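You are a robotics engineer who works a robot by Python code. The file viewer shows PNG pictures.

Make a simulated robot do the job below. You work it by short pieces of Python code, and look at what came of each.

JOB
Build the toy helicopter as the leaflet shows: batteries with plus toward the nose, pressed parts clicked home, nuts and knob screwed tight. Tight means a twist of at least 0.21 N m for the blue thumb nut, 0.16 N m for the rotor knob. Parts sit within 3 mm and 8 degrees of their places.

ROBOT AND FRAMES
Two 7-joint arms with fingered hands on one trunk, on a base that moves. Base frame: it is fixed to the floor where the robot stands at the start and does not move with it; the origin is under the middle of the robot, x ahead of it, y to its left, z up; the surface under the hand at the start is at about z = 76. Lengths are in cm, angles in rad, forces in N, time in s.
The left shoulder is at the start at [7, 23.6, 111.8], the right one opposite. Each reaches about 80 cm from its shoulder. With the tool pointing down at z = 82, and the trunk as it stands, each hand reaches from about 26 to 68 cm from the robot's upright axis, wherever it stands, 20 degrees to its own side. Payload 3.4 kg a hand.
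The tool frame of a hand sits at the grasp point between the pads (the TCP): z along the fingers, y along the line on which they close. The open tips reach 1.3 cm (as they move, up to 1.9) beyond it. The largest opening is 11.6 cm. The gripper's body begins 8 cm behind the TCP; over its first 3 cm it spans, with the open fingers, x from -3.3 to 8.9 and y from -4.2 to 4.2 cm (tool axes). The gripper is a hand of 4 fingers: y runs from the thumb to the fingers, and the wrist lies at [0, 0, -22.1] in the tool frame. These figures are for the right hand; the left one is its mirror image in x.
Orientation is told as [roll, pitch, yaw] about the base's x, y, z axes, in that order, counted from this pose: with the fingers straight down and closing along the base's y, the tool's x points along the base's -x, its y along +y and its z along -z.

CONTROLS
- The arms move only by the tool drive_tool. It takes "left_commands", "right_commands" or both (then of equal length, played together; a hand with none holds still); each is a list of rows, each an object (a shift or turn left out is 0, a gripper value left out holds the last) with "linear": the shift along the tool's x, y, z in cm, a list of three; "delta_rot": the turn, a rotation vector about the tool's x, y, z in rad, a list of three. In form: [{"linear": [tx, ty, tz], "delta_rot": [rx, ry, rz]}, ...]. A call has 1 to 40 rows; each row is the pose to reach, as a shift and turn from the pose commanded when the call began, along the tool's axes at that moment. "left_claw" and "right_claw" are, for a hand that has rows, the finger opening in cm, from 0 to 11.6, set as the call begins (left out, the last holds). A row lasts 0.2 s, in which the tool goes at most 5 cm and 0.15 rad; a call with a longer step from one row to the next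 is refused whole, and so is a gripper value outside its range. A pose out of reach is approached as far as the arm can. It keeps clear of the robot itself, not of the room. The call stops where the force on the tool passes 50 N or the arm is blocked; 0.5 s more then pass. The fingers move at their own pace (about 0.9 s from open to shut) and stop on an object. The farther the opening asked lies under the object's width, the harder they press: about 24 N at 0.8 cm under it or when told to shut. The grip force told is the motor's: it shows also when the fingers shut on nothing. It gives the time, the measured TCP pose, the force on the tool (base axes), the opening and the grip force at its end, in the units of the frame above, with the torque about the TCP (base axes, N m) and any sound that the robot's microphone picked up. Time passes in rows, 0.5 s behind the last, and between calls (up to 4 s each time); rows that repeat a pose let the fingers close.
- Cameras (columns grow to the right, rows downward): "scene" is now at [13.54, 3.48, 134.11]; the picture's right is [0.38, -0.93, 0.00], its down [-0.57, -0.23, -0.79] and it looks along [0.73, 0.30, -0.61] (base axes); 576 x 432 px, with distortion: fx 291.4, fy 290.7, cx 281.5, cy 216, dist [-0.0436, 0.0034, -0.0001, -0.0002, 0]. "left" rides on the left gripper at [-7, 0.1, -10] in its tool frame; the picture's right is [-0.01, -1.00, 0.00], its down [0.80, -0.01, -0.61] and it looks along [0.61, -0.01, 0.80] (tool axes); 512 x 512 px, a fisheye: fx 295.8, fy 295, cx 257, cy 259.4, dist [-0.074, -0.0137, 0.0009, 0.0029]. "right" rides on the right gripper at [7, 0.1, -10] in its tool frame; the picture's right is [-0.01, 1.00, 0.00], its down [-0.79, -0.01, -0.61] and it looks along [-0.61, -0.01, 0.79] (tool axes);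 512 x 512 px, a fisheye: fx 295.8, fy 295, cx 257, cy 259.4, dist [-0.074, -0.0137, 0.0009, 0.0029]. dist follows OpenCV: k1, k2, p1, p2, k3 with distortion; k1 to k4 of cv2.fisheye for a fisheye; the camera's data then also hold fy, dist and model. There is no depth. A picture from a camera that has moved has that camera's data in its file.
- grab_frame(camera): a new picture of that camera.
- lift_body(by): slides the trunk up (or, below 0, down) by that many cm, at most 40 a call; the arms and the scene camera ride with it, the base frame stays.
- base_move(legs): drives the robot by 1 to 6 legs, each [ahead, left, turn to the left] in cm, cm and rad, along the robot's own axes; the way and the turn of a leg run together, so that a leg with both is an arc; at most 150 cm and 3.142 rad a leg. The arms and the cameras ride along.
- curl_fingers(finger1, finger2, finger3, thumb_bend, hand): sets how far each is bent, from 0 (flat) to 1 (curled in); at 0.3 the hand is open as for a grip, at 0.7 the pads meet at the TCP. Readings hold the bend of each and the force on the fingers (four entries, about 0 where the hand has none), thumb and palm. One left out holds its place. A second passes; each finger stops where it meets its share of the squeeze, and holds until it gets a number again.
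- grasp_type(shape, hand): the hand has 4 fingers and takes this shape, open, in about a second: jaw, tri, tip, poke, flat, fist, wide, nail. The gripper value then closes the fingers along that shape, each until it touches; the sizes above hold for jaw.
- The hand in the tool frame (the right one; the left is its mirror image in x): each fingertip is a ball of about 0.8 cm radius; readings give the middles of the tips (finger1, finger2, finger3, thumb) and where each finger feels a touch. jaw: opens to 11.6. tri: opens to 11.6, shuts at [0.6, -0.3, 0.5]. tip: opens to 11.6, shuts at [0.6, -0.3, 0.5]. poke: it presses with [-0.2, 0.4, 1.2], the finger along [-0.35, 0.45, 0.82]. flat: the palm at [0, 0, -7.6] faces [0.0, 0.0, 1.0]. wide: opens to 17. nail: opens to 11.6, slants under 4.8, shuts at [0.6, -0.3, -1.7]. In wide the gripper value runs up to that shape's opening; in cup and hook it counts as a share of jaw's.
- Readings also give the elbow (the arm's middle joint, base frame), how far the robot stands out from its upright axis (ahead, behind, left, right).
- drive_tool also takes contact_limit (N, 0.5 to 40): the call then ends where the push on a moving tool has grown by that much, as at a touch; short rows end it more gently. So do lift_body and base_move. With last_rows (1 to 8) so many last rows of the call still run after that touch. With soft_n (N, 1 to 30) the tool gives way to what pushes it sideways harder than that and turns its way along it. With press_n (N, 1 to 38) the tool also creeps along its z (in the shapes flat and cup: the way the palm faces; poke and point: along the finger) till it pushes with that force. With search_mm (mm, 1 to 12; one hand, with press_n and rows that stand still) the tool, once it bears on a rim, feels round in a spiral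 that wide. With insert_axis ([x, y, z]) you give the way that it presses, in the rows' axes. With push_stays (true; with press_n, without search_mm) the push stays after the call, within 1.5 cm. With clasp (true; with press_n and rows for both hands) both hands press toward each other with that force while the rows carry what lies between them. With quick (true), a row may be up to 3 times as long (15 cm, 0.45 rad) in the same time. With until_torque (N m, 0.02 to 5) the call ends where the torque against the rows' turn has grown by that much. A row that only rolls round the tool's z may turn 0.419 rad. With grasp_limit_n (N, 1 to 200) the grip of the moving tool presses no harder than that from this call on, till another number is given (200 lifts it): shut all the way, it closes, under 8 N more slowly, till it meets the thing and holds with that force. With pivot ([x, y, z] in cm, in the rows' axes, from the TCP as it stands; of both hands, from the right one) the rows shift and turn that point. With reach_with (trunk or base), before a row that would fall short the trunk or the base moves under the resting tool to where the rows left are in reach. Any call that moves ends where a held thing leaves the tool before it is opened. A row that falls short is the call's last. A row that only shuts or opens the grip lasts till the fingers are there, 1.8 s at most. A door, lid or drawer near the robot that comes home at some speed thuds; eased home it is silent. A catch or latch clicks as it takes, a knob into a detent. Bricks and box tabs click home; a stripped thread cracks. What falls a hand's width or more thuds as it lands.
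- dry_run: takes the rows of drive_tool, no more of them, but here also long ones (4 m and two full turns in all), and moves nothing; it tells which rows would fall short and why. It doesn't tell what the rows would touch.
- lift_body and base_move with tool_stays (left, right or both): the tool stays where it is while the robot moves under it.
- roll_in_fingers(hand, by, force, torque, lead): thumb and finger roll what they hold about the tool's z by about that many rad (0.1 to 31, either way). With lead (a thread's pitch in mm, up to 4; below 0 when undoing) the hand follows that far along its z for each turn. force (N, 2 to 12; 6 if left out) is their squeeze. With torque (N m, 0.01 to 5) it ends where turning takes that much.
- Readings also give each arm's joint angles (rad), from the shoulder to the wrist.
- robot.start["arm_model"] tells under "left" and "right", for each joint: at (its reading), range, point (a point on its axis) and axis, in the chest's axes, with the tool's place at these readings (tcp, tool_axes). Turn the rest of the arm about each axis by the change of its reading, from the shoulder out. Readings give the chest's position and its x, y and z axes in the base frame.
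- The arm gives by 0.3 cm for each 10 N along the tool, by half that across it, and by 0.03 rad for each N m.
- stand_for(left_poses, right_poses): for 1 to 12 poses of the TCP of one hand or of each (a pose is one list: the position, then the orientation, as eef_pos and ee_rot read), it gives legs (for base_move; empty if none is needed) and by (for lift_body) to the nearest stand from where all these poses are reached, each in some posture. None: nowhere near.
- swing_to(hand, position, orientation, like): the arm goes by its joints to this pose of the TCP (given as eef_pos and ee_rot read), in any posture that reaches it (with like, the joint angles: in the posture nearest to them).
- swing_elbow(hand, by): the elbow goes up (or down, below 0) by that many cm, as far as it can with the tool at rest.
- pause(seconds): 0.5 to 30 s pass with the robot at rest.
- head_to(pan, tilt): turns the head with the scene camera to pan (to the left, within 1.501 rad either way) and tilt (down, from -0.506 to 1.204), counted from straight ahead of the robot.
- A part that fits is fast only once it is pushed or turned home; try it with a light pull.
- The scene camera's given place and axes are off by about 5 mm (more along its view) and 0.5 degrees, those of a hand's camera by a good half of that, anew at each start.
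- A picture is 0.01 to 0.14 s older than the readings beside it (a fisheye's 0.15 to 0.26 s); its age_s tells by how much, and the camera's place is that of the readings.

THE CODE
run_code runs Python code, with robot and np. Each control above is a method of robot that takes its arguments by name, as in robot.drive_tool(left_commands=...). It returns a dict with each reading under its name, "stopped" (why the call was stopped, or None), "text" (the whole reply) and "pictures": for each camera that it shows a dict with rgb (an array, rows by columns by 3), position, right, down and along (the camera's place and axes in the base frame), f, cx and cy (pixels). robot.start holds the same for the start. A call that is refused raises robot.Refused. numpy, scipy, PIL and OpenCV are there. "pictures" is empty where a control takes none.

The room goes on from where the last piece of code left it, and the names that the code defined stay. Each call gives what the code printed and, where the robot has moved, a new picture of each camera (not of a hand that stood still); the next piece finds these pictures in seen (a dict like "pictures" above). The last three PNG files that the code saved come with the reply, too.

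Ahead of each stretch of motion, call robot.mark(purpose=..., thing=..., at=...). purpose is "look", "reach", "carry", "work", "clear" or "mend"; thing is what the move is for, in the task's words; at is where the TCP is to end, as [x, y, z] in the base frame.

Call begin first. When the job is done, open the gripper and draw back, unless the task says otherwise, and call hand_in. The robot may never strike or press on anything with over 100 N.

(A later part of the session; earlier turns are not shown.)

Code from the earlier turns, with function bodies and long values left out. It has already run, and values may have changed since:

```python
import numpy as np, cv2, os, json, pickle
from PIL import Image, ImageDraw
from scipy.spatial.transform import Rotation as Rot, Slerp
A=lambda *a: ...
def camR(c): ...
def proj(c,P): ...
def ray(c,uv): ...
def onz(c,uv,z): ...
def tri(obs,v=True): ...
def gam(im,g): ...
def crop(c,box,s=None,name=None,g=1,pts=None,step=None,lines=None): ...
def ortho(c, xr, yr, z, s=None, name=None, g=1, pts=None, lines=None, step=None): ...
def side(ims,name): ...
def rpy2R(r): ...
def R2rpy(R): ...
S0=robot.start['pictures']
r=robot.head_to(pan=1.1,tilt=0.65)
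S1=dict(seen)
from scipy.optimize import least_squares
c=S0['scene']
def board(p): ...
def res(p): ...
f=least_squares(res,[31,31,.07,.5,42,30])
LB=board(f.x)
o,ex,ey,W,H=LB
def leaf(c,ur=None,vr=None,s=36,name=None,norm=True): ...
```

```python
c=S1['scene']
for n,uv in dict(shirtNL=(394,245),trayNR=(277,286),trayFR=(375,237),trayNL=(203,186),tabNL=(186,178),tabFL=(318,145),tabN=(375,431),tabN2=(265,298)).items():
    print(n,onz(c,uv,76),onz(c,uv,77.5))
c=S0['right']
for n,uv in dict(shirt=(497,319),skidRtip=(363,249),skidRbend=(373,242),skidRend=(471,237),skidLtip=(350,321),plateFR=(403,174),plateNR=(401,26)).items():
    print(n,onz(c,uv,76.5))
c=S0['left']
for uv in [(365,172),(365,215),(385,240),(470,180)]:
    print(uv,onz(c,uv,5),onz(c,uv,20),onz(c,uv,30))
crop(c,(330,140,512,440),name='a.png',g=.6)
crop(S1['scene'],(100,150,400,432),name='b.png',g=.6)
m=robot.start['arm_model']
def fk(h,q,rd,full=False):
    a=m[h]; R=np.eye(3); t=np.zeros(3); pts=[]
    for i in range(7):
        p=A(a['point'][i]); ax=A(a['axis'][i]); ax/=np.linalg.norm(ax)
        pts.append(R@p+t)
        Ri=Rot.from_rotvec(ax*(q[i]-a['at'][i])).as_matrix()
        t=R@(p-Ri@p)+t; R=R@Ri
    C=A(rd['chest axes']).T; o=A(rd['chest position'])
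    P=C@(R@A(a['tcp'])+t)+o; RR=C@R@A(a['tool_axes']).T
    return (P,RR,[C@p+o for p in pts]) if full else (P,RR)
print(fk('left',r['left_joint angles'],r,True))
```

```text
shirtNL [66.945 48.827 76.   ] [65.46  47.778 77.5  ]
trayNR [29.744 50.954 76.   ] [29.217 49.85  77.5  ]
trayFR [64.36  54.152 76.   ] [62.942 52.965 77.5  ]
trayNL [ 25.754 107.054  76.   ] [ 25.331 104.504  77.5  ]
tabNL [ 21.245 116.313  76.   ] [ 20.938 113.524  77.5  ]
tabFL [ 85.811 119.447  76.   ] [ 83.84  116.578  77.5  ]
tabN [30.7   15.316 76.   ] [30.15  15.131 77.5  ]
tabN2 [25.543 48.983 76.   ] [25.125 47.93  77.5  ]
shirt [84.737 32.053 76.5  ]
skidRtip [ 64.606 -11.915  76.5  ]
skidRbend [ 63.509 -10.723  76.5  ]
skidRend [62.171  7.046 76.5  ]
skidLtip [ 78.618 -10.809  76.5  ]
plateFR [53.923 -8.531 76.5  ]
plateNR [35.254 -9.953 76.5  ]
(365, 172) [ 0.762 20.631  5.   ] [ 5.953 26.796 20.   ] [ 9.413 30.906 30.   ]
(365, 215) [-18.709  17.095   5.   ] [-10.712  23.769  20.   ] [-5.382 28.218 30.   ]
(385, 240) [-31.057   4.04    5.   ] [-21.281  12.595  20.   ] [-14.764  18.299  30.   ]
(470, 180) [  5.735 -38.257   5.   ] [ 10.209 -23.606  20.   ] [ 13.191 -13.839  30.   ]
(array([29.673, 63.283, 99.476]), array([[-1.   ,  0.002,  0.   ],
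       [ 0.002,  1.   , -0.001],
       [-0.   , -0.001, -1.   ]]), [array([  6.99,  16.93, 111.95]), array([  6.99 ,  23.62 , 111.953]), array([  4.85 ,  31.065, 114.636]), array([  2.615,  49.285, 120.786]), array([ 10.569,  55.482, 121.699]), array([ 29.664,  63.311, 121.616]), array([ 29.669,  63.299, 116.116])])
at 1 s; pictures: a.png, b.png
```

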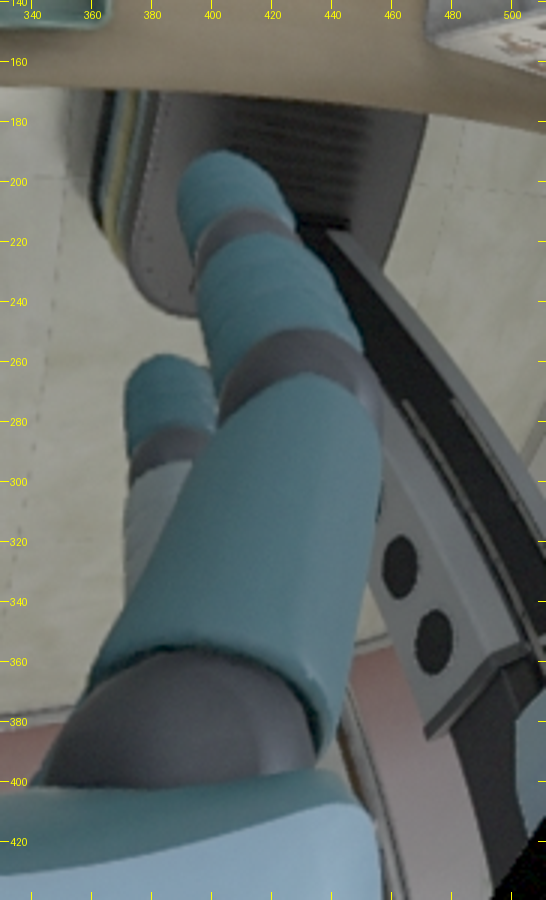

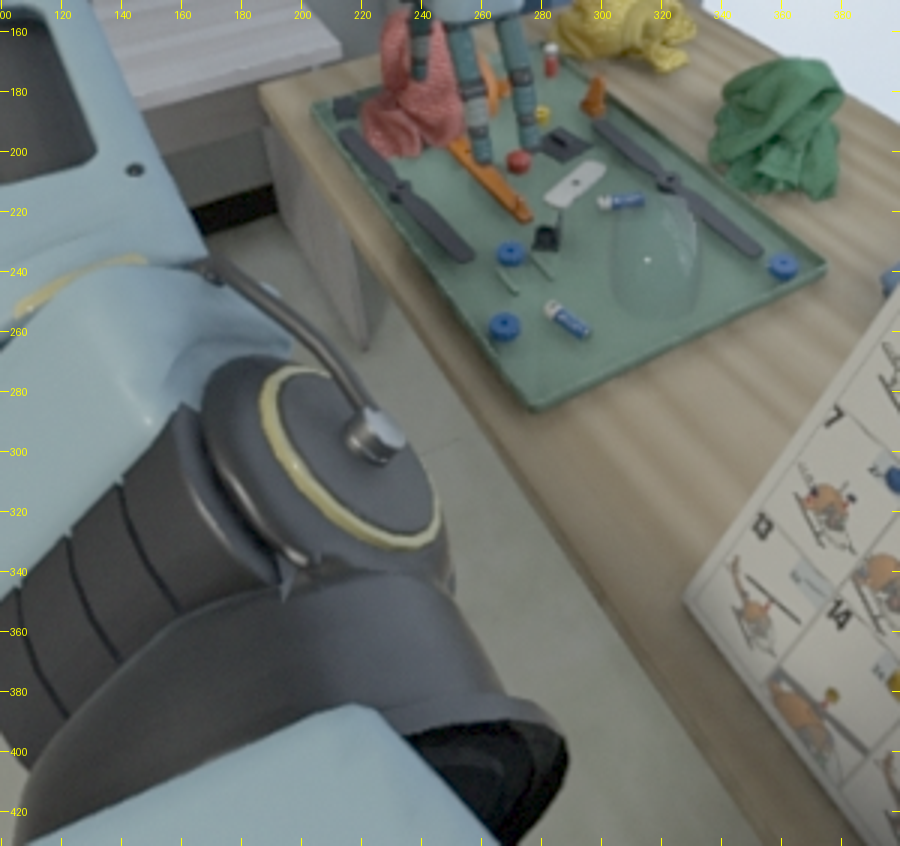

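```python
for p in [[70,3,81,0,0,1.57],[80,3,81,0,0,1.57],[85,-10,81,0,0,1.57],[88,30,81,0,0,1.57]]:
    q=robot.stand_for(right_poses=[p]); print(p,q.get('text'))
for p in [[70,3,81,0,0,1.57],[85,60,81,0,0,1.57]]:
    q=robot.stand_for(left_poses=[p]); print(p,q.get('text'))
```

```text
[70, 3, 81, 0, 0, 1.57] legs: [[22.5, 7.5, 0.0]]
by: 0.0
[80, 3, 81, 0, 0, 1.57] legs: [[22.5, 15.0, 0.0], [0.0, 0.0, 0.262]]
by: 0.0
[85, -10, 81, 0, 0, 1.57] legs: [[22.5, 0.0, 0.0], [0.0, 0.0, 0.524]]
by: 0.0
[88, 30, 81, 0, 0, 1.57] legs: [[22.5, 45.0, 0.0], [0.0, 0.0, 0.524]]
by: -10.0
[70, 3, 81, 0, 0, 1.57] legs: [[22.5, 0.0, 0.0]]
by: 0.0
[85, 60, 81, 0, 0, 1.57] legs: [[22.5, 37.5, 0.0], [0.0, 0.0, -0.524]]
by: 0.0
at 1 s; pictures: scene
```

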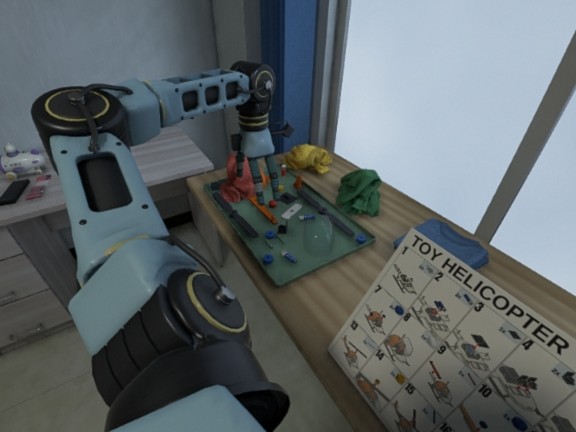

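```python
HELP2 = r'''
ST={'r':None}; LOG=[]; PICS=[]
def pose(h,rd=None):
    rd=rd or ST['r']; return A(rd[h+'_eef_pos']),rpy2R(rd[h+'_ee_rot'])
def Rd(yaw,pitch=0,roll=0): return rpy2R([roll,pitch,yaw])
def keep(r,show=None):
    if 'left_eef_pos' in r: ST['r']=r
    LOG.append({k:v for k,v in r.items() if k!='pictures'})
    for k,c in (r.get('pictures') or {}).items():
        c=dict(c); c['cam']=k; c['rd']=LOG[-1] if 'left_eef_pos' in r else {k:v for k,v in ST['r'].items() if k!='pictures'}; c['id']=len(PICS); PICS.append(c); ST[k]=c
    if show:
        known=('time_s','text','pictures','stopped','trunk travel left (down, up)','robot x, y, heading','stands out','chest position','chest axes','head pan, tilt')
        print('t',r.get('time_s'),'stopped:',r.get('stopped'),'| base',r.get('robot x, y, heading'),'chest z',r['chest position'][2],'| pics',[(k,ST[k]['id']) for k in (r.get('pictures') or {})])
        for h in ([show] if show in('left','right') else ['left','right']):
            print(' ',h,r[h+'_eef_pos'],r[h+'_ee_rot'],'F',r[h+'_force'],'T',r[h+'_wrist_torque'],'w',r[h+'_gripper_width'],'gf',r[h+'_gripper_force'],'ff',r[h+'_finger forces'],r[h+'_shape'])
            print('    tips',r[h+'_fingertips'],'q',r[h+'_joint angles'],'elb',r[h+'_elbow'])
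        std=('eef_pos','ee_rot','force','wrist_torque','gripper_width','gripper_force','shape','bend','finger forces','fingertips','joint angles','elbow')
        for L in r['text'].split('\n'):
            k=L.split(':')[0]
            if k in known or any(k==h+'_'+s for h in('left','right') for s in std): continue
            if L.strip(): print('  >',L[:400])
    return r
def grab(cam):
    r=robot.grab_frame(camera=cam); keep(r); return ST[cam]
def mkpath(h,wps,v=3.5,w=0.12,rnd=3.0,n=None,ease=True,start=None):
    p0,Rr=start or pose(h)
    P=[p0]; Rs=[Rr]
    for wp in wps:
        if isinstance(wp,tuple): p,R=wp
        else: p,R=wp,None
        P.append(P[-1] if p is None else A(p)); Rs.append(Rs[-1] if R is None else R)
    # dense samples, evenly spaced in time-like length
    dp=[];dq=[];qprev=None
    for i in range(len(P)-1):
        rv=Rot.from_matrix(Rs[i].T@Rs[i+1]).as_rotvec()
        L=max(np.linalg.norm(P[i+1]-P[i])/v,np.linalg.norm(rv)/w,1e-3); k=max(2,int(L*40))
        for t in np.arange(k)/k:
            dp.append(P[i]+t*(P[i+1]-P[i])); dq.append(Rot.from_matrix(Rs[i]@Rot.from_rotvec(rv*t).as_matrix()).as_quat())
    dp.append(P[-1]); dq.append(Rot.from_matrix(Rs[-1]).as_quat())
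    dp=A(dp); dq=A(dq)
    for i in range(1,len(dq)):
        if dq[i]@dq[i-1]<0: dq[i]*=-1
    X=np.hstack([dp,dq]); N=len(X); hw=int(rnd/v*40)
    if hw>0 and len(P)>2:
        cs=np.vstack([np.zeros(7),np.cumsum(X,0)]); Y=X.copy()
        for i in range(N):
            k=min(hw,i,N-1-i); Y[i]=(cs[i+k+1]-cs[i-k])/(2*k+1)
        X=Y
    L=N/40
    if n is None: n=int(np.ceil(L+(1.5 if ease and L>1 else 0)))
    n=max(1,n)
    wt=np.ones(n)
    if ease and n>=3: wt[0]=.55; wt[-1]=.3; wt[-2]=.7 if n>3 else 1
    s=np.cumsum(wt)/wt.sum()*(N-1)
    out=[]
    for x in s:
        i=min(int(x),N-2); y=X[i]+(x-i)*(X[i+1]-X[i]); out.append((y[:3],Rot.from_quat(y[3:]).as_matrix()))
    return out
def torows(h,ps,start=None):
    p0,Rr=start or pose(h)
    return [dict(linear=[float(x) for x in Rr.T@(p-p0)],delta_rot=[float(x) for x in Rot.from_matrix(Rr.T@R).as_rotvec()]) for p,R in ps]
def go(h,wps,claw=None,v=3.5,w=0.12,rnd=3.0,n=None,ease=True,hold=0,dry=False,show=True,**kw):
    ps=mkpath(h,wps,v,w,rnd,n,ease); ps+= [ps[-1]]*hold
    rows=torows(h,ps)
    if dry:
        r=robot.dry_run(**{h+'_commands':rows}); print('dry',len(rows),r['text']); return r
    a={h+'_commands':rows}
    if claw is not None: a[h+'_claw']=claw
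    return keep(robot.drive_tool(**a,**kw),h if show else None)
def go2(wl,wr,cl=None,cr=None,v=3.5,w=0.12,rnd=3.0,dry=False,**kw):
    n=max(len(mkpath('left',wl,v,w,rnd)),len(mkpath('right',wr,v,w,rnd)))
    a=dict(left_commands=torows('left',mkpath('left',wl,v,w,rnd,n)),right_commands=torows('right',mkpath('right',wr,v,w,rnd,n)))
    if dry:
        r=robot.dry_run(**a); print('dry',n,r['text']); return r
    if cl is not None: a['left_claw']=cl
    if cr is not None: a['right_claw']=cr
    return keep(robot.drive_tool(**a,**kw),'both')
def still(h,n=2,claw=None,show=True,**kw):
    a={h+'_commands':[dict(linear=[0,0,0],delta_rot=[0,0,0])]*n}
    if claw is not None: a[h+'_claw']=claw
    return keep(robot.drive_tool(**a,**kw),h if show else None)
def mark(p,t,at): robot.mark(purpose=p,thing=t,at=[round(float(x),1) for x in at])
def base_to(x,y,th=None,**kw):
    bx,by,bt=ST['r']['robot x, y, heading']; th=bt if th is None else th
    d=A(x-bx,y-by); c,s=np.cos(bt),np.sin(bt)
    return keep(robot.base_move(legs=[[float(c*d[0]+s*d[1]),float(-s*d[0]+c*d[1]),float(th-bt)]],**kw),'both')
def look_at(p):
    bx,by,bt=ST['r']['robot x, y, heading']; z=ST['r']['chest position'][2]+22
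    d=A(p)-A(bx+6*np.cos(bt),by+6*np.sin(bt),z)
    return keep(robot.head_to(pan=float(np.clip(np.arctan2(d[1],d[0])-bt,-1.5,1.5)),tilt=float(min(1.2,np.arctan2(-d[2],np.hypot(d[0],d[1])-5)))))
'''
open('help2.py','w').write(HELP2); exec(HELP2)
keep(robot.start); keep(r)
c=dict(S1['scene']); c['cam']='scene'; c['rd']=LOG[-1]; c['id']=len(PICS); PICS.append(c)
mark('reach','chassis',[70,3,81])
keep(robot.head_to(pan=0.1,tilt=0.85))
keep(robot.lift_body(by=13),'both')
base_to(18,10)
grab('scene'); grab('right'); grab('left'); print(len(PICS))
```

```text
t 5.4 stopped: None | base [-0.33, -0.27, 0.003] chest z 124.99 | pics []
  left [29.95, 63.4, 112.16] [-0.002, 0.001, -0.001] F [-0.3, 0.1, -0.6] T [-0.04, -0.02, -0.02] w 11.6 gf 0.0 ff [0.0, 0.1, 0.0, 0.1, 0.0, 0.0] jaw
    tips [[-1.95, 6.66, 0.46], [1.98, 6.59, 0.41], [1.98, -6.56, 0.41], [-1.93, -6.64, 0.47]] q [0.679, 1.997, -0.766, 1.468, -1.241, 1.566, -1.958] elb [2.64, 49.39, 133.71]
  right [50.89, -25.32, 108.71] [-0.001, 0.002, 0.001] F [0.7, 0.5, 0.2] T [0.0, 0.01, 0.02] w 11.61 gf 0.0 ff [0.0, 0.0, 0.1, 0.0, 0.0, 0.0] jaw
    tips [[1.86, 6.54, 0.47], [-1.92, 6.6, 0.54], [-1.94, -6.53, 0.49], [2.01, -6.66, 0.44]] q [1.19, 0.764, -0.859, 1.614, -1.852, 2.009, 2.258] elb [27.21, -41.07, 118.7]
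t 7.5 stopped: None | base [18.11, 10.01, -0.001] chest z 124.97 | pics []
  left [48.59, 73.54, 112.11] [-0.004, 0.004, -0.004] F [0.2, -0.2, -0.7] T [0.02, 0.01, 0.02] w 11.6 gf 0.2 ff [0.1, 0.0, 0.0, 0.1, 0.0, 0.0] jaw
    tips [[-1.95, 6.66, 0.46], [1.98, 6.59, 0.41], [1.98, -6.56, 0.41], [-1.93, -6.64, 0.47]] q [0.679, 1.995, -0.764, 1.466, -1.241, 1.567, -1.958] elb [21.05, 59.68, 133.4]
  right [69.17, -15.31, 108.73] [-0.004, 0.002, -0.002] F [0.5, -0.2, -0.4] T [-0.02, -0.01, 0.05] w 11.61 gf 0.1 ff [0.0, 0.0, 0.1, 0.0, 0.0, 0.1] jaw
    tips [[1.86, 6.54, 0.47], [-1.92, 6.6, 0.54], [-1.94, -6.53, 0.49], [2.01, -6.66, 0.44]] q [1.192, 0.764, -0.859, 1.613, -1.85, 2.011, 2.258] elb [45.49, -30.78, 118.68]
7
at 8 s; pictures: scene, right, left
```

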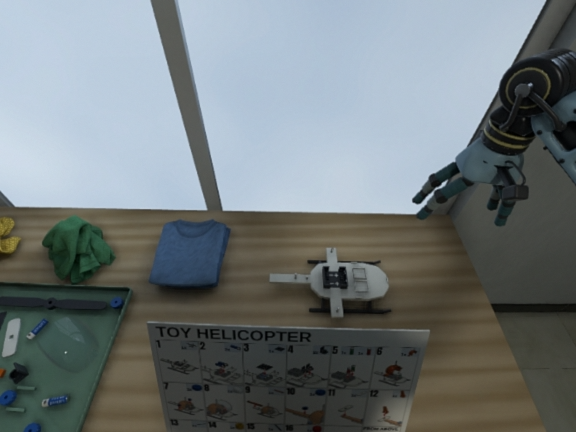

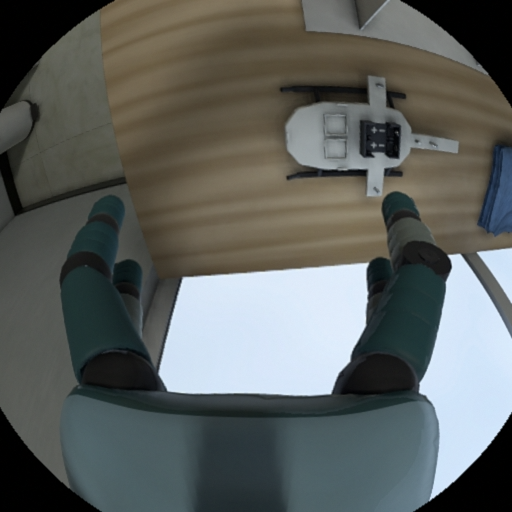

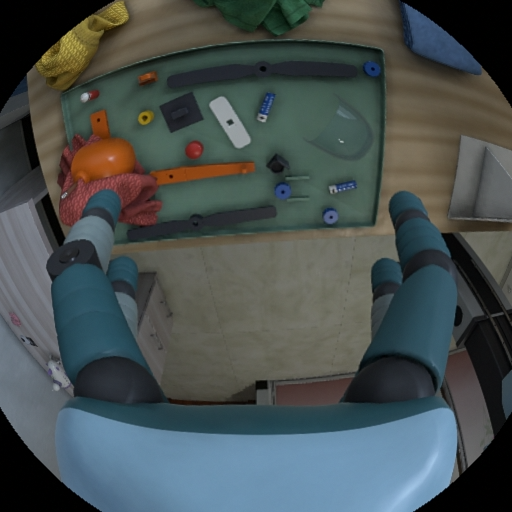

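```python
print([(c['id'],c['cam']) for c in PICS])
crop(PICS[5],(270,60,480,210),s=7,name='a.png',g=.8)
ortho(PICS[6],(22,72),(45,122),76.4,s=19,name='b.png',g=.8)
crop(PICS[4],(130,235,440,432),s=5,name='c.png',g=.7)
```

```text
[(0, 'scene'), (1, 'right'), (2, 'left'), (3, 'scene'), (4, 'scene'), (5, 'right'), (6, 'left')]
at 8 s; pictures: a.png, b.png, c.png
```

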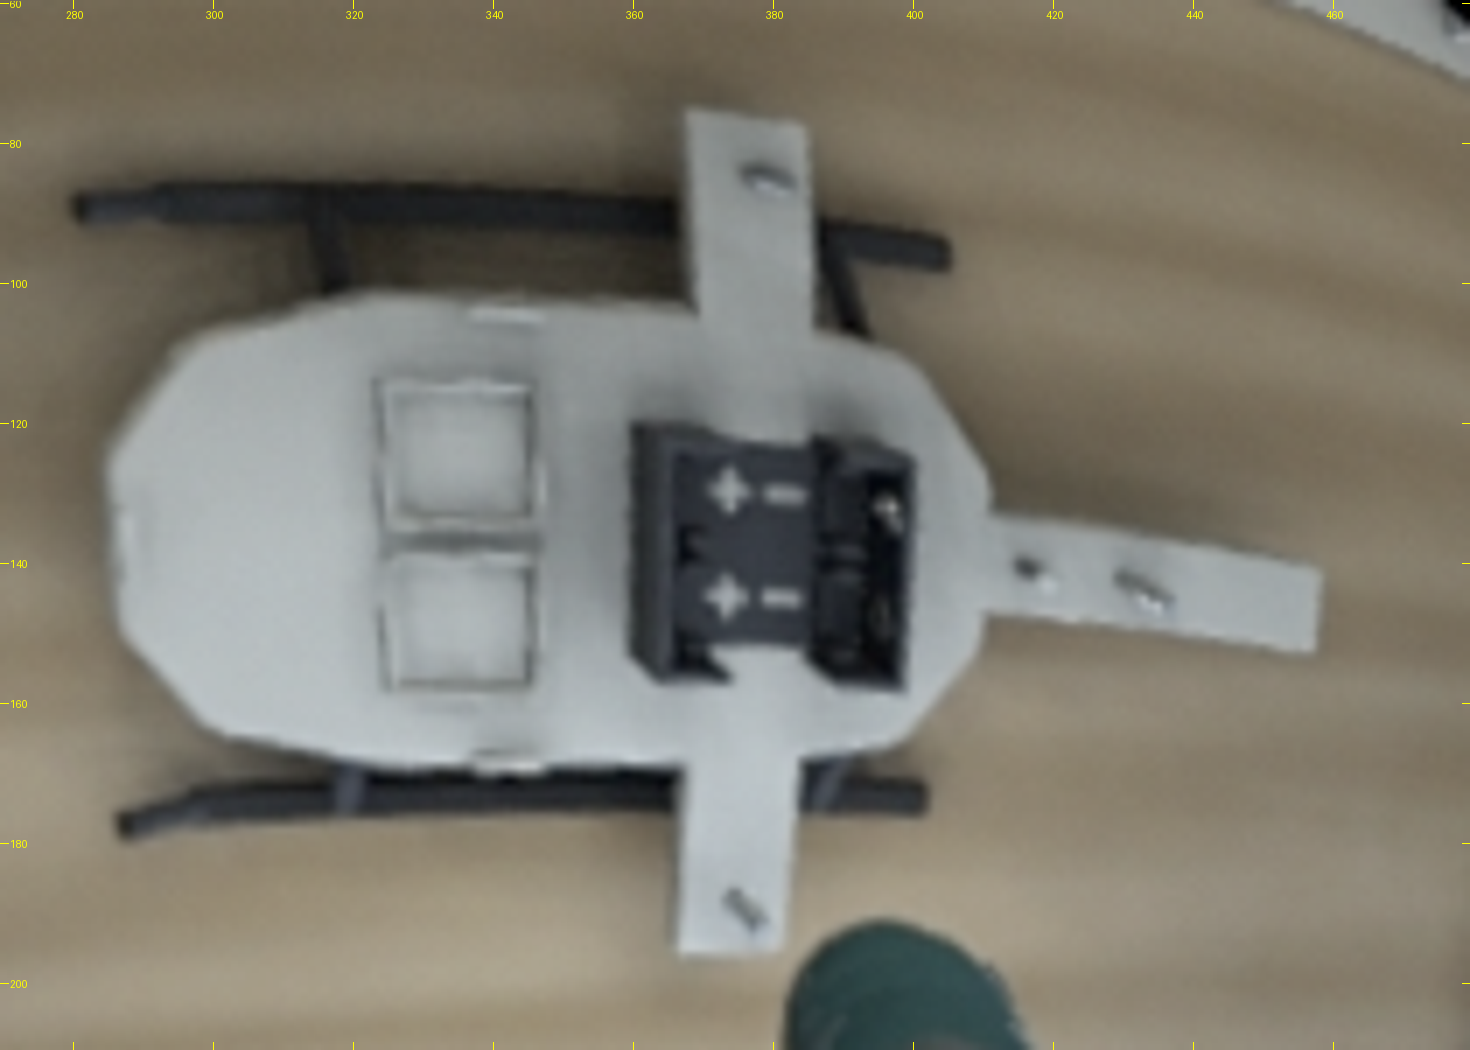

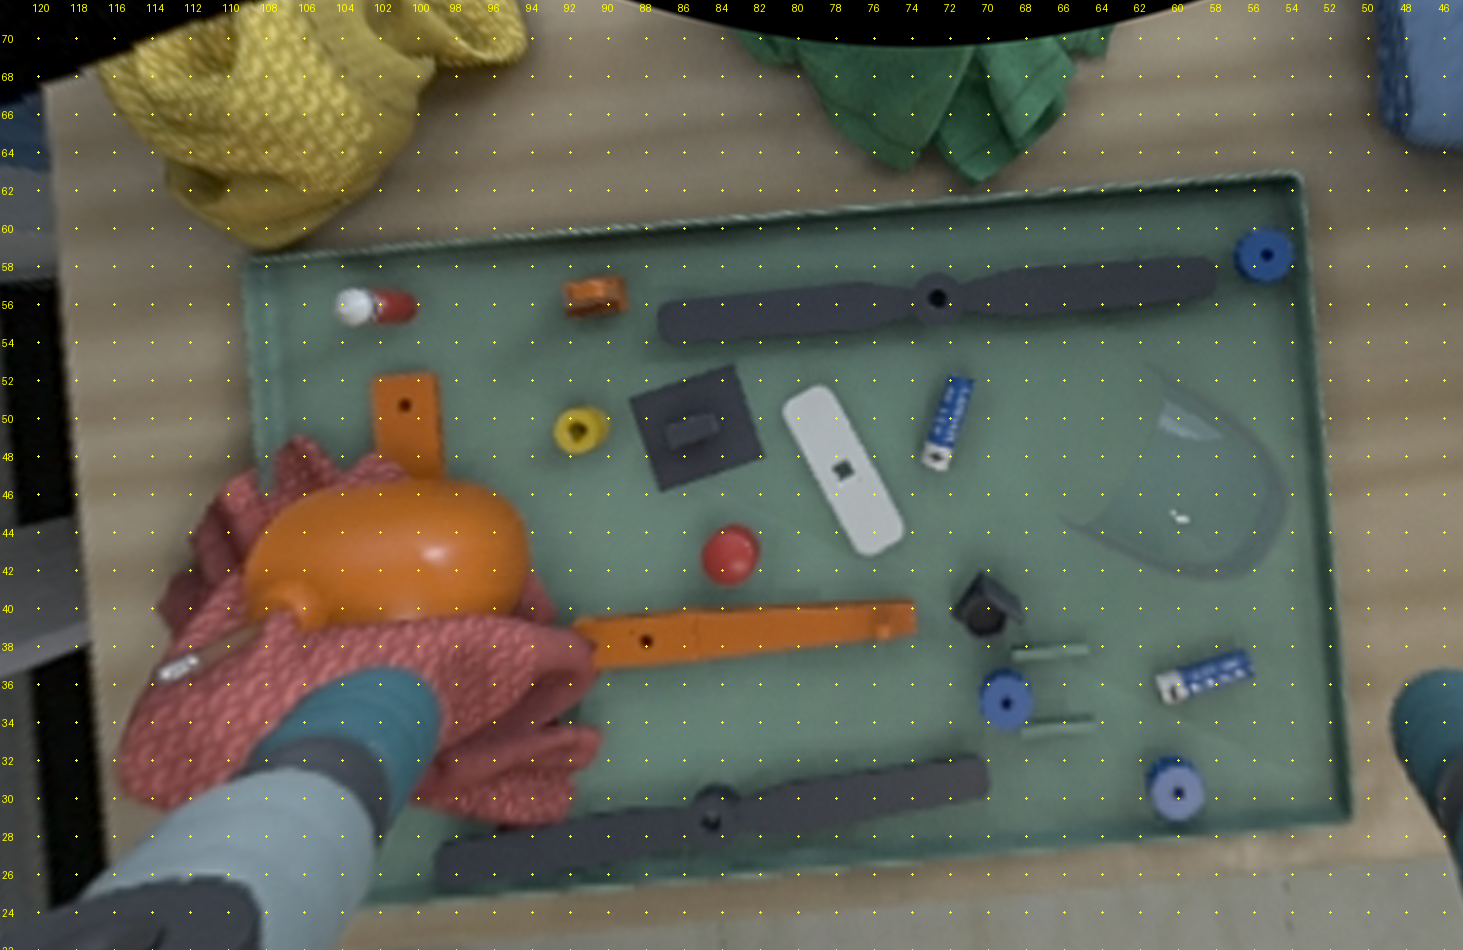

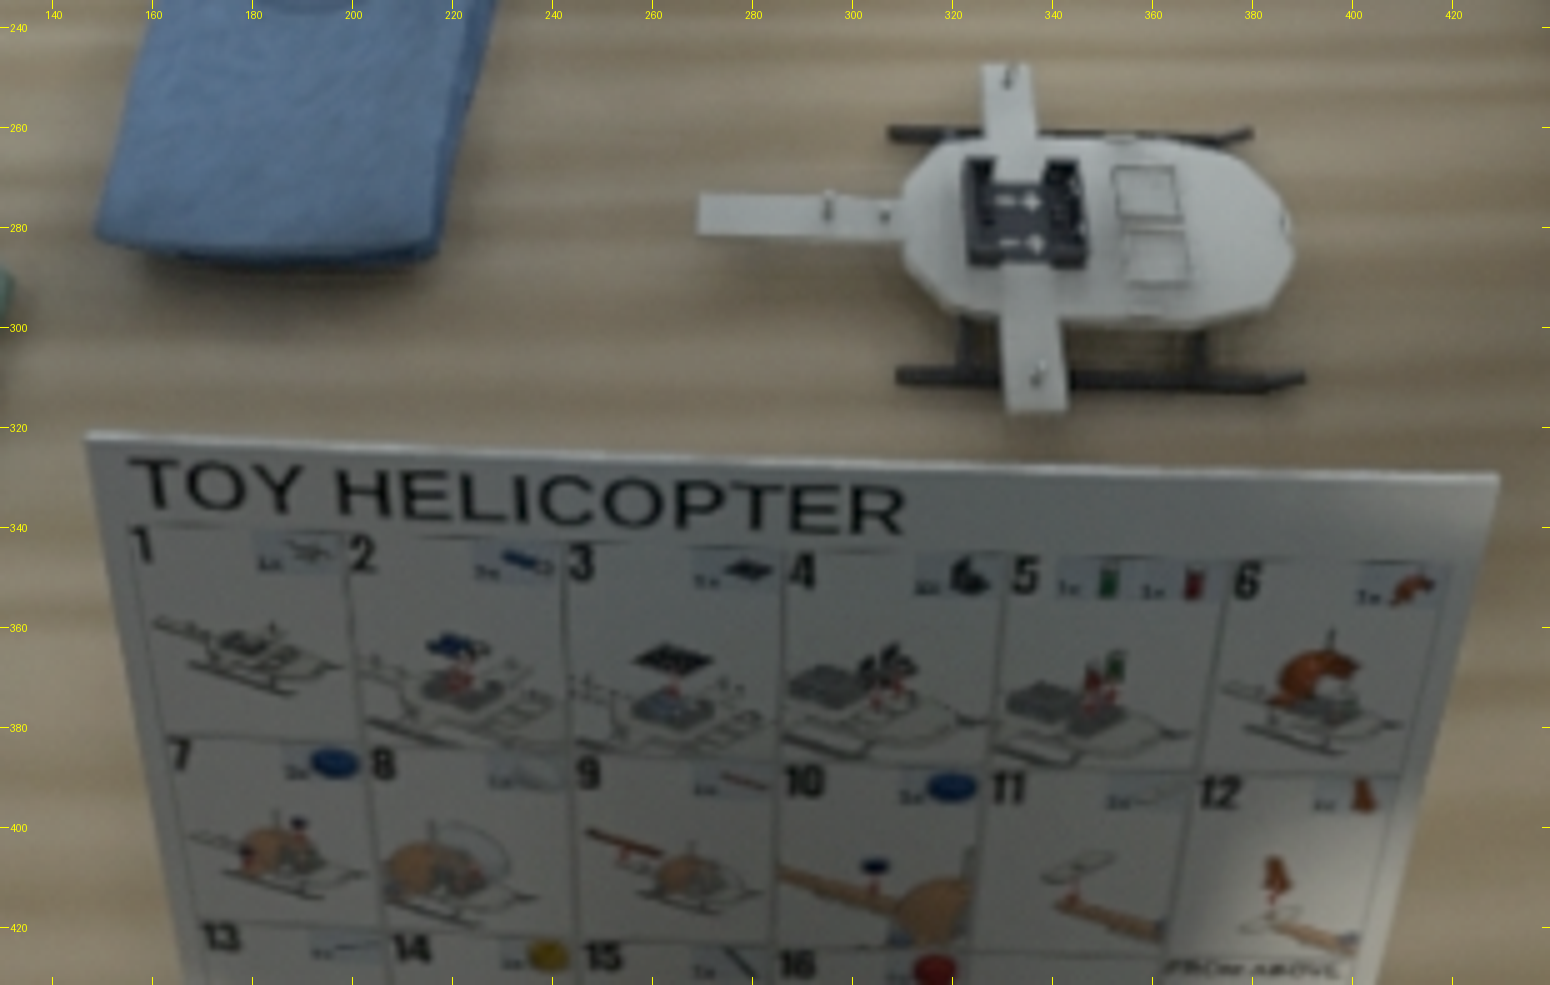

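```python
a,b=PICS[1],PICS[5]
F=dict(oS1=((449.2,234.2),(367.5,75.1)),oS2=((463.2,234),(384.6,76.9)),st1=((502,272.5),(458.5,140.9)),st2=((498.7,281.5),(457.4,152.6)),
 sSb=((455.3,242.8),(376.6,84.4)),sSt=((460.8,250.3),(381.6,85.6)),tb=((480.3,281.7),(430.5,142.4)),tt=((485,290),(435.6,145.2)),pb=((469.5,283.7),(416.1,140.5)),pt=((472,288.2),(419,142.4)),
 kS=((363.3,248.2),(280.4,89.1)),kR=((471.2,237.5),(405.2,95.9)),kP=((350.3,320.8),(286.6,177.5)),bx1=((462.3,281.7),(400,125.5)),bx2=((452,306),(398,158)))
for k,(u,v) in F.items(): print(k,end=' '); tri([(a,u),(b,v)])
ortho(b,(58,84),(-14,24),80.0,s=36,name='a.png',g=.8)
print('leaflet TL',tri([(PICS[0],(199.5,213)),(PICS[3],(412,228)),(PICS[4],(146.5,321))]))
print('leaflet TR',tri([(PICS[0],(457,269.5)),(PICS[4],(429,329.5))]))
```

```text
oS1 tri [60.757  0.021 78.404] res [[-0.4, 0.2], [0.4, -0.2]]
oS2 tri [60.466  2.656 78.617] res [[-0.4, 0.2], [0.4, -0.2]]
st1 tri [67.972 18.374 78.572] res [[-0.4, 0.1], [0.4, -0.2]]
st2 tri [70.124 18.596 78.611] res [[-0.9, 0.3], [0.8, -0.4]]
sSb tri [61.922  1.435 78.734] res [[-0.9, 0.4], [0.9, -0.5]]
sSt tri [61.976  1.495 80.389] res [[-0.8, 0.3], [0.8, -0.4]]
tb tri [69.525 11.926 78.805] res [[-0.7, 0.3], [0.6, -0.3]]
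tt tri [69.363 11.501 81.058] res [[-0.8, 0.3], [0.7, -0.3]]
pb tri [69.741  8.977 78.826] res [[-0.7, 0.3], [0.6, -0.3]]
pt tri [69.746  8.906 79.922] res [[-0.7, 0.3], [0.6, -0.3]]
kS tri [ 64.42  -12.055  76.654] res [[-0.7, 0.3], [0.8, -0.4]]
kR tri [62.813  7.893 75.699] res [[-0.6, 0.2], [0.6, -0.3]]
kP tri [ 78.383 -10.989  76.72 ] res [[-0.8, 0.3], [0.7, -0.3]]
bx1 tri [67.589  4.801 80.496] res [[-0.6, 0.2], [0.5, -0.3]]
bx2 tri [72.681  5.139 80.58 ] res [[-0.9, 0.4], [0.8, -0.4]]
tri [ 46.193  32.363 102.869] res [[0.3, -0.2], [-2.4, -1.9], [2.8, 0.0]]
leaflet TL [ 46.193  32.363 102.869]
tri [ 49.17   -9.534 102.317] res [[-1.0, 0.1], [1.0, -0.2]]
leaflet TR [ 49.17   -9.534 102.317]
at 8 s; pictures: a.png
```

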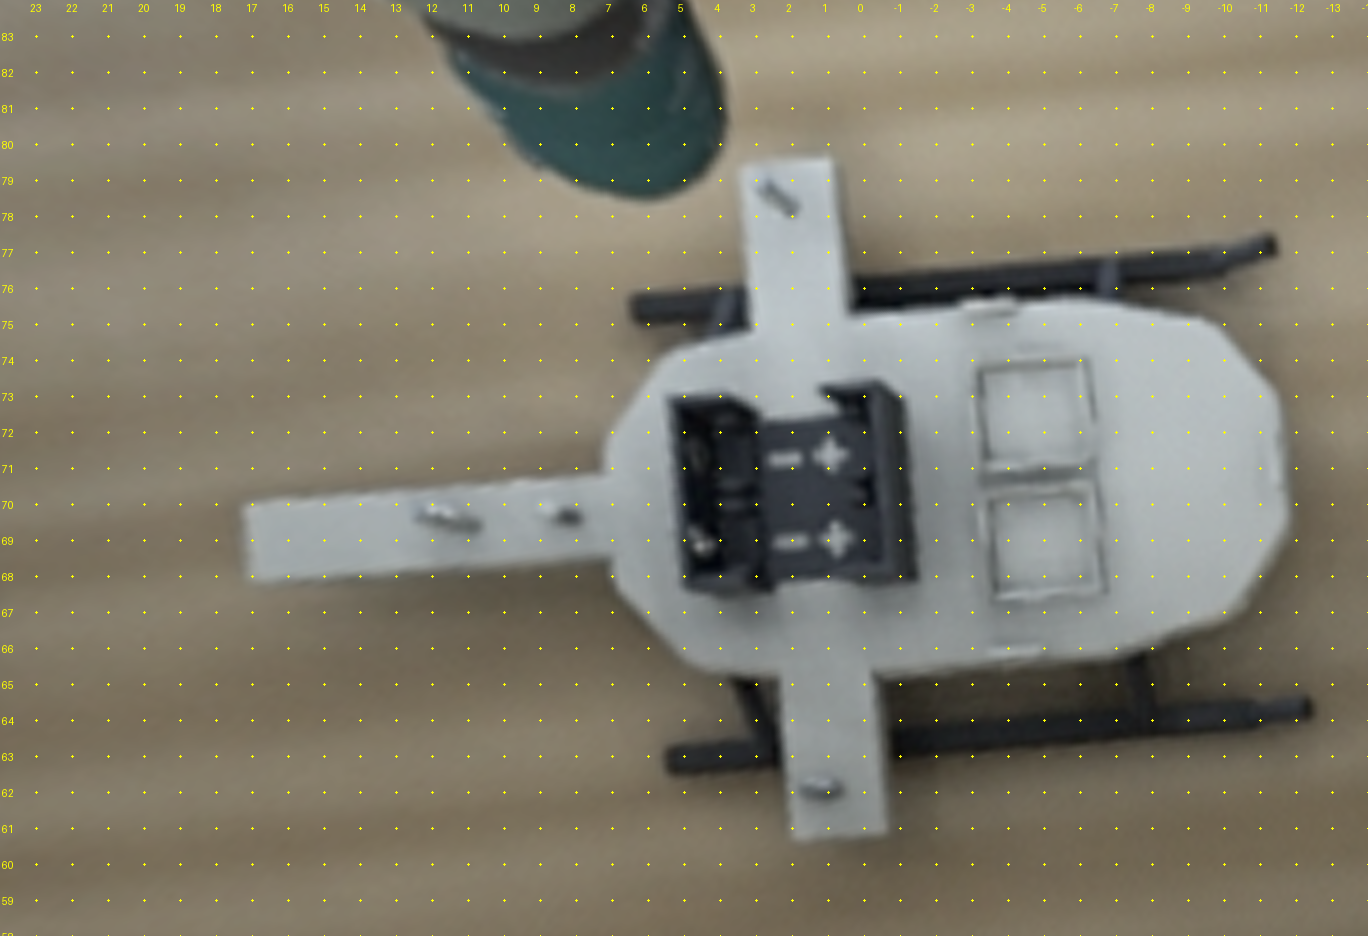

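```python
mark('reach','first battery',[36.3,58.7,77.8])
keep(robot.grasp_type(shape='tip',hand='left'),'left')
c=grab('left')
print(ST['r']['left_bend'])
for k,(u,v) in dict(nutA=((287.3,127),(330.7,217.3)),nutB=((203.7,88.5),(282.7,191.3)),blade=((90.5,154.7),(196,222)),boomhole=((64.7,95.5),(170,176.5)),stab=((135,15),(230,122.5))).items():
    print(k,end=' '); tri([(PICS[2],u),(PICS[6],v)])
```

```text
t 8.4 stopped: None | base [18.11, 10.01, -0.001] chest z 125.05 | pics []
  left [48.49, 73.45, 112.14] [-0.003, 0.002, -0.004] F [0.0, -0.2, 0.1] T [-0.01, -0.01, 0.0] w 11.6 gf 0.1 ff [0.0, 0.1, 0.0, 0.1, 0.0, 0.1] tip
    tips [[-1.95, 6.66, 0.46], [1.98, 6.59, 0.41], [1.98, -6.56, 0.41], [-1.93, -6.64, 0.47]] q [0.679, 1.997, -0.766, 1.47, -1.239, 1.566, -1.957] elb [21.05, 59.68, 133.4]
[0.3, 0.3, 0.3, 0.3]
nutA tri [30.445 60.008 76.841] res [[-0.3, 0.1], [0.4, -0.2]]
nutB tri [35.17  69.05  76.768] res [[0.1, -0.1], [-0.2, 0.1]]
blade tri [28.906 84.44  76.767] res [[0.7, -1.0], [-0.9, 1.3]]
boomhole tri [38.27  88.011 76.66 ] res [[-0.0, 0.0], [0.0, -0.0]]
stab tri [47.119 77.558 76.223] res [[-0.1, 0.1], [0.1, -0.1]]
at 8 s; pictures: scene
```

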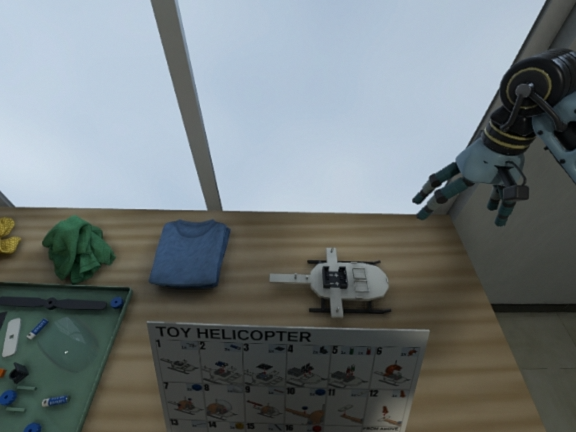

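```python
go('left',[((36.3,58.7,88),Rd(1.85))],dry=True)
r=go('left',[((36.3,58.7,88),Rd(1.85))],claw=3.6,w=0.13)
crop(ST['left'],(0,0,512,512),s=2,name='a.png',g=.8)
```

```text
dry 17 every row is in reach
left fingertips at the last pose, as now bent (base frame): [[29.2, 58.6, 87.6], [30.3, 54.9, 87.6], [43.0, 58.6, 87.6], [41.9, 62.2, 87.6]]
t 12.9 stopped: None | base [18.11, 10.01, -0.001] chest z 124.8 | pics []
  left [36.11, 58.83, 88.15] [0.001, -0.004, 1.851] F [-0.2, 0.1, 0.4] T [-0.03, 0.03, 0.0] w 3.53 gf 0.1 ff [0.1, 0.0, 0.0, 0.0, 0.0, 0.0] tip
    tips [[-1.87, 2.62, 0.5], [1.87, 2.58, 0.55], [1.96, -2.56, 0.56], [-1.85, -2.57, 0.57]] q [0.408, 2.154, -1.435, 2.227, -1.639, 0.52, 0.443] elb [20.73, 58.15, 136.66]
  > left joints allow a turn about the tool's z of: [3.316, -2.443]
at 13 s; pictures: scene, left, a.png
```

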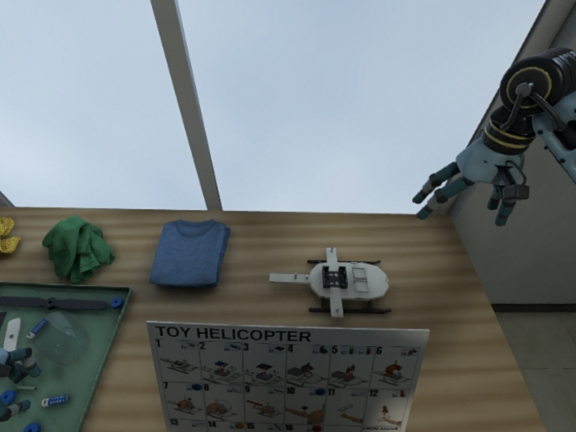

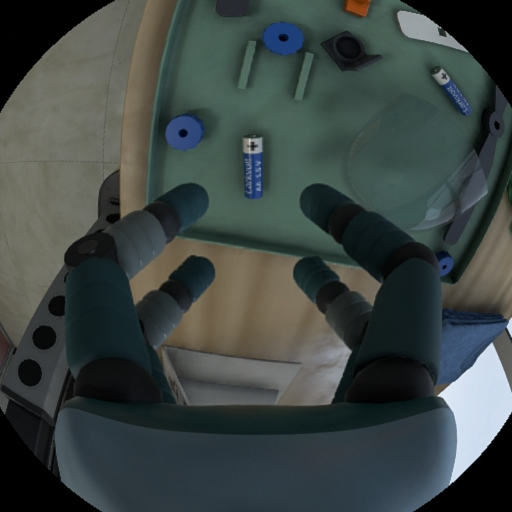

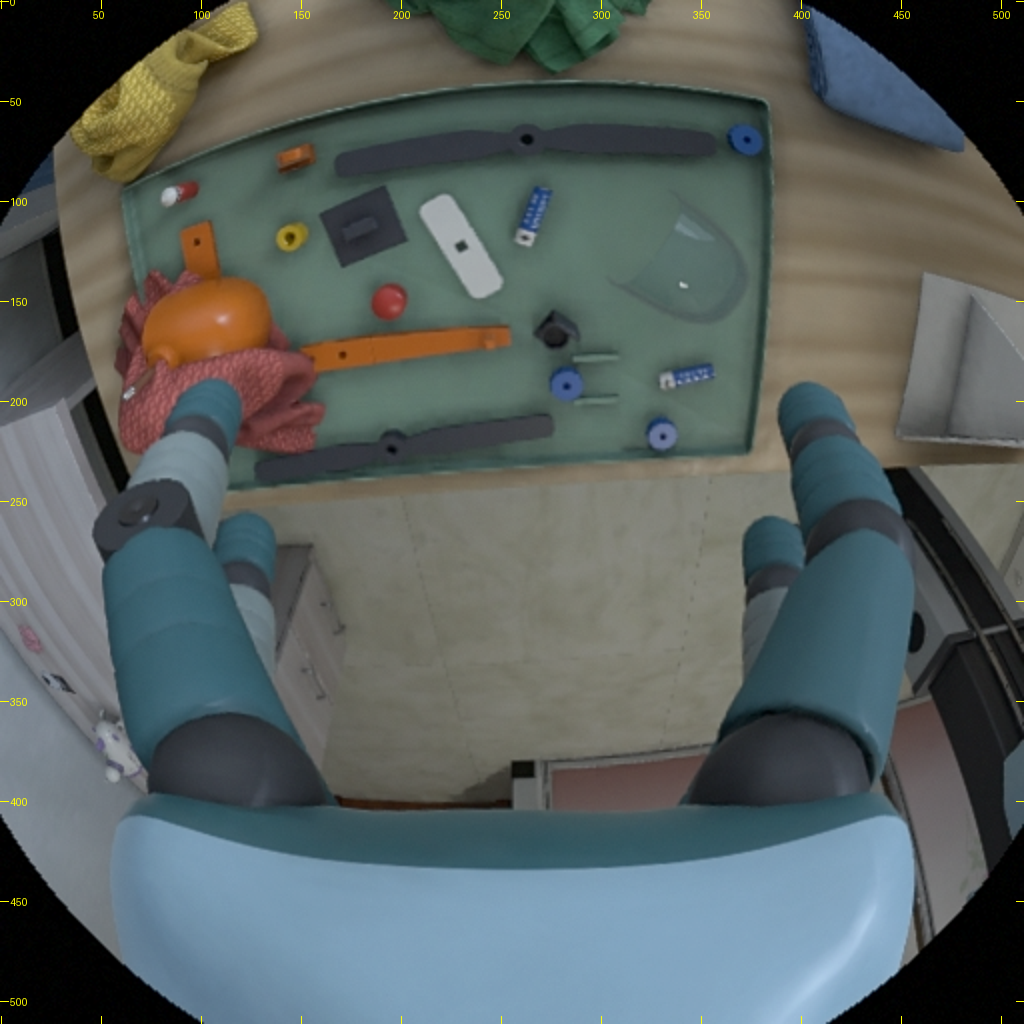

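```python
HELP3 = r'''
CAL={'left':np.zeros(6),'right':np.zeros(6)}
def cal(c,x=None):
    h=c['cam']
    if h=='scene': return c
    x=CAL[h] if x is None else x
    p,R=pose(h,c['rd']); d=dict(c)
    p0=c.get('p0',c['position']); C0=c.get('C0',camR(c)); d['p0']=p0; d['C0']=C0
    d['position']=p0+R@x[:3]; C=C0@Rot.from_rotvec(x[3:]).as_matrix()
    d['right'],d['down'],d['along']=C.T
    return d
def Pc(i): return cal(PICS[i])
def snap(*cams):
    out=[cal(grab(k)) for k in cams]; print('pics',[(c['cam'],c['id']) for c in out])
    return out[0] if len(out)==1 else out
def blob(c,uv,r=5,dark=True,ch=None,frac=.5):
    im=c['rgb'].astype(float); g=im.mean(2) if ch is None else im@A(ch)
    if not dark: g=-g
    u,v=uv
    for it in range(4):
        S=4; xs=np.arange(-r*S,r*S+1)/S
        X,Y=np.meshgrid(u+xs,v+xs); p=cv2.remap(g.astype(np.float32),X.astype(np.float32),Y.astype(np.float32),cv2.INTER_CUBIC)
        rr=np.hypot(X-u,Y-v); mk=rr<=r
        lo=p[mk].min(); hi=np.median(p[(rr>r*.8)&mk]); th=lo+(hi-lo)*frac
        w=np.clip((th-p)/(0.3*(hi-lo)+1e-6)+.5,0,1)*mk
        u,v=(w*X).sum()/w.sum(),(w*Y).sum()/w.sum()
    return A(u,v)
OBS={'left':{},'right':{}}
def ba(h,verbose=True,zs={}):
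    ob={k:v for k,v in OBS[h].items() if len(v)>=2}; names=list(ob)
    P0=[tri([(Pc(i),uv) for i,uv in ob[k].items()],False) for k in names]
    ids=sorted({i for k in names for i in ob[k]})
    def f(x):
        cs={i:cal(PICS[i],x[:6]) for i in ids}; r=[x[:3]/0.3*.4,x[3:6]/0.006*.4]
        for j,k in enumerate(names):
            P=x[6+3*j:9+3*j]
            for i,uv in ob[k].items(): r.append(proj(cs[i],P)-A(uv))
            if k in zs: r.append([(P[2]-zs[k])/0.05*.4])
        return np.concatenate(r)
    s=least_squares(f,np.concatenate([CAL[h]]+P0),loss='soft_l1',f_scale=.7,x_scale='jac')
    CAL[h]=s.x[:6]; out={k:s.x[6+3*j:9+3*j] for j,k in enumerate(names)}
    if verbose:
        cov=np.linalg.inv(s.jac.T@s.jac)*.4**2
        print('cal',s.x[:3],s.x[3:6]*1000,'sd',np.sqrt(np.diag(cov))[:3],np.sqrt(np.diag(cov))[3:6]*1000,'rms',np.sqrt(np.mean(s.fun[6:]**2)))
        if verbose>1 or len(names)<16:
            for k in names: print(' ',k,out[k],{i:np.round(proj(Pc(i),out[k])-A(uv),1).tolist() for i,uv in ob[k].items()})
    return out
def tipsW(h,rd=None):
    rd=rd or ST['r']; p,R=pose(h,rd); return p+A(rd[h+'_fingertips'])@R.T
'''
open('help3.py','w').write(HELP3); exec(HELP3)
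c=snap('left')
O=OBS['left']
def addb(k,i,uv,r=5,**kw):
    q=blob(PICS[i],uv,r,**kw); OBS[PICS[i]['cam']].setdefault(k,{})[i]=q; return q
i=c['id']
for k,d in dict(nutA={2:((287.3,127),5),6:((330.7,217.3),3.5),i:((183,132),7)},nutB={2:((203.7,88.5),5),6:((282.7,191.3),3.5),i:((283,37),7)},
  nutC={6:((372.5,69.5),3.5)},blade2={6:((263,69),4),i:((496,125),4)},boomhole={2:((64.7,95.5),4),6:((170,176.5),3)},stab={2:((135,15),6),6:((230,122.5),5)}).items():
    for j,(uv,rr) in d.items(): print(k,j,addb(k,j,uv,rr))
ba('left',2)
crop(c,(130,0,400,270),name='a.png',g=.8,pts=tipsW('left'))
```

```text
pics [('left', 8)]
nutA 2 [287.564 127.314]
nutA 6 [330.703 216.837]
nutA 8 [182.717 132.759]
nutB 2 [204.118  88.764]
nutB 6 [282.441 191.635]
nutB 8 [282.993  37.326]
nutC 6 [372.435  68.561]
blade2 6 [262.585  68.369]
blade2 8 [496.549 124.954]
boomhole 2 [65.143 95.847]
boomhole 6 [170.617 176.062]
stab 2 [135.373  15.1  ]
stab 6 [229.728 121.797]
cal [-0.164  0.033  0.003] [-7.784  6.509  1.949] sd [0.114 0.13  0.3  ] [4.316 2.961 5.112] rms 0.130308233255391
  nutA [30.389 59.783 77.215] {2: [0.1, 0.2], 6: [0.1, 0.1], 8: [0.1, -0.1]}
  nutB [35.085 68.786 77.259] {2: [-0.3, -0.2], 6: [0.0, 0.1], 8: [-0.2, 0.2]}
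  blade2 [56.105 72.386 77.411] {6: [0.1, -0.1], 8: [0.1, -0.1]}
  boomhole [38.056 87.648 76.613] {2: [0.1, -0.1], 6: [-0.1, 0.2]}
  stab [46.979 77.356 76.01 ] {2: [-0.0, 0.0], 6: [0.0, -0.0]}
at 13 s; pictures: a.png
```

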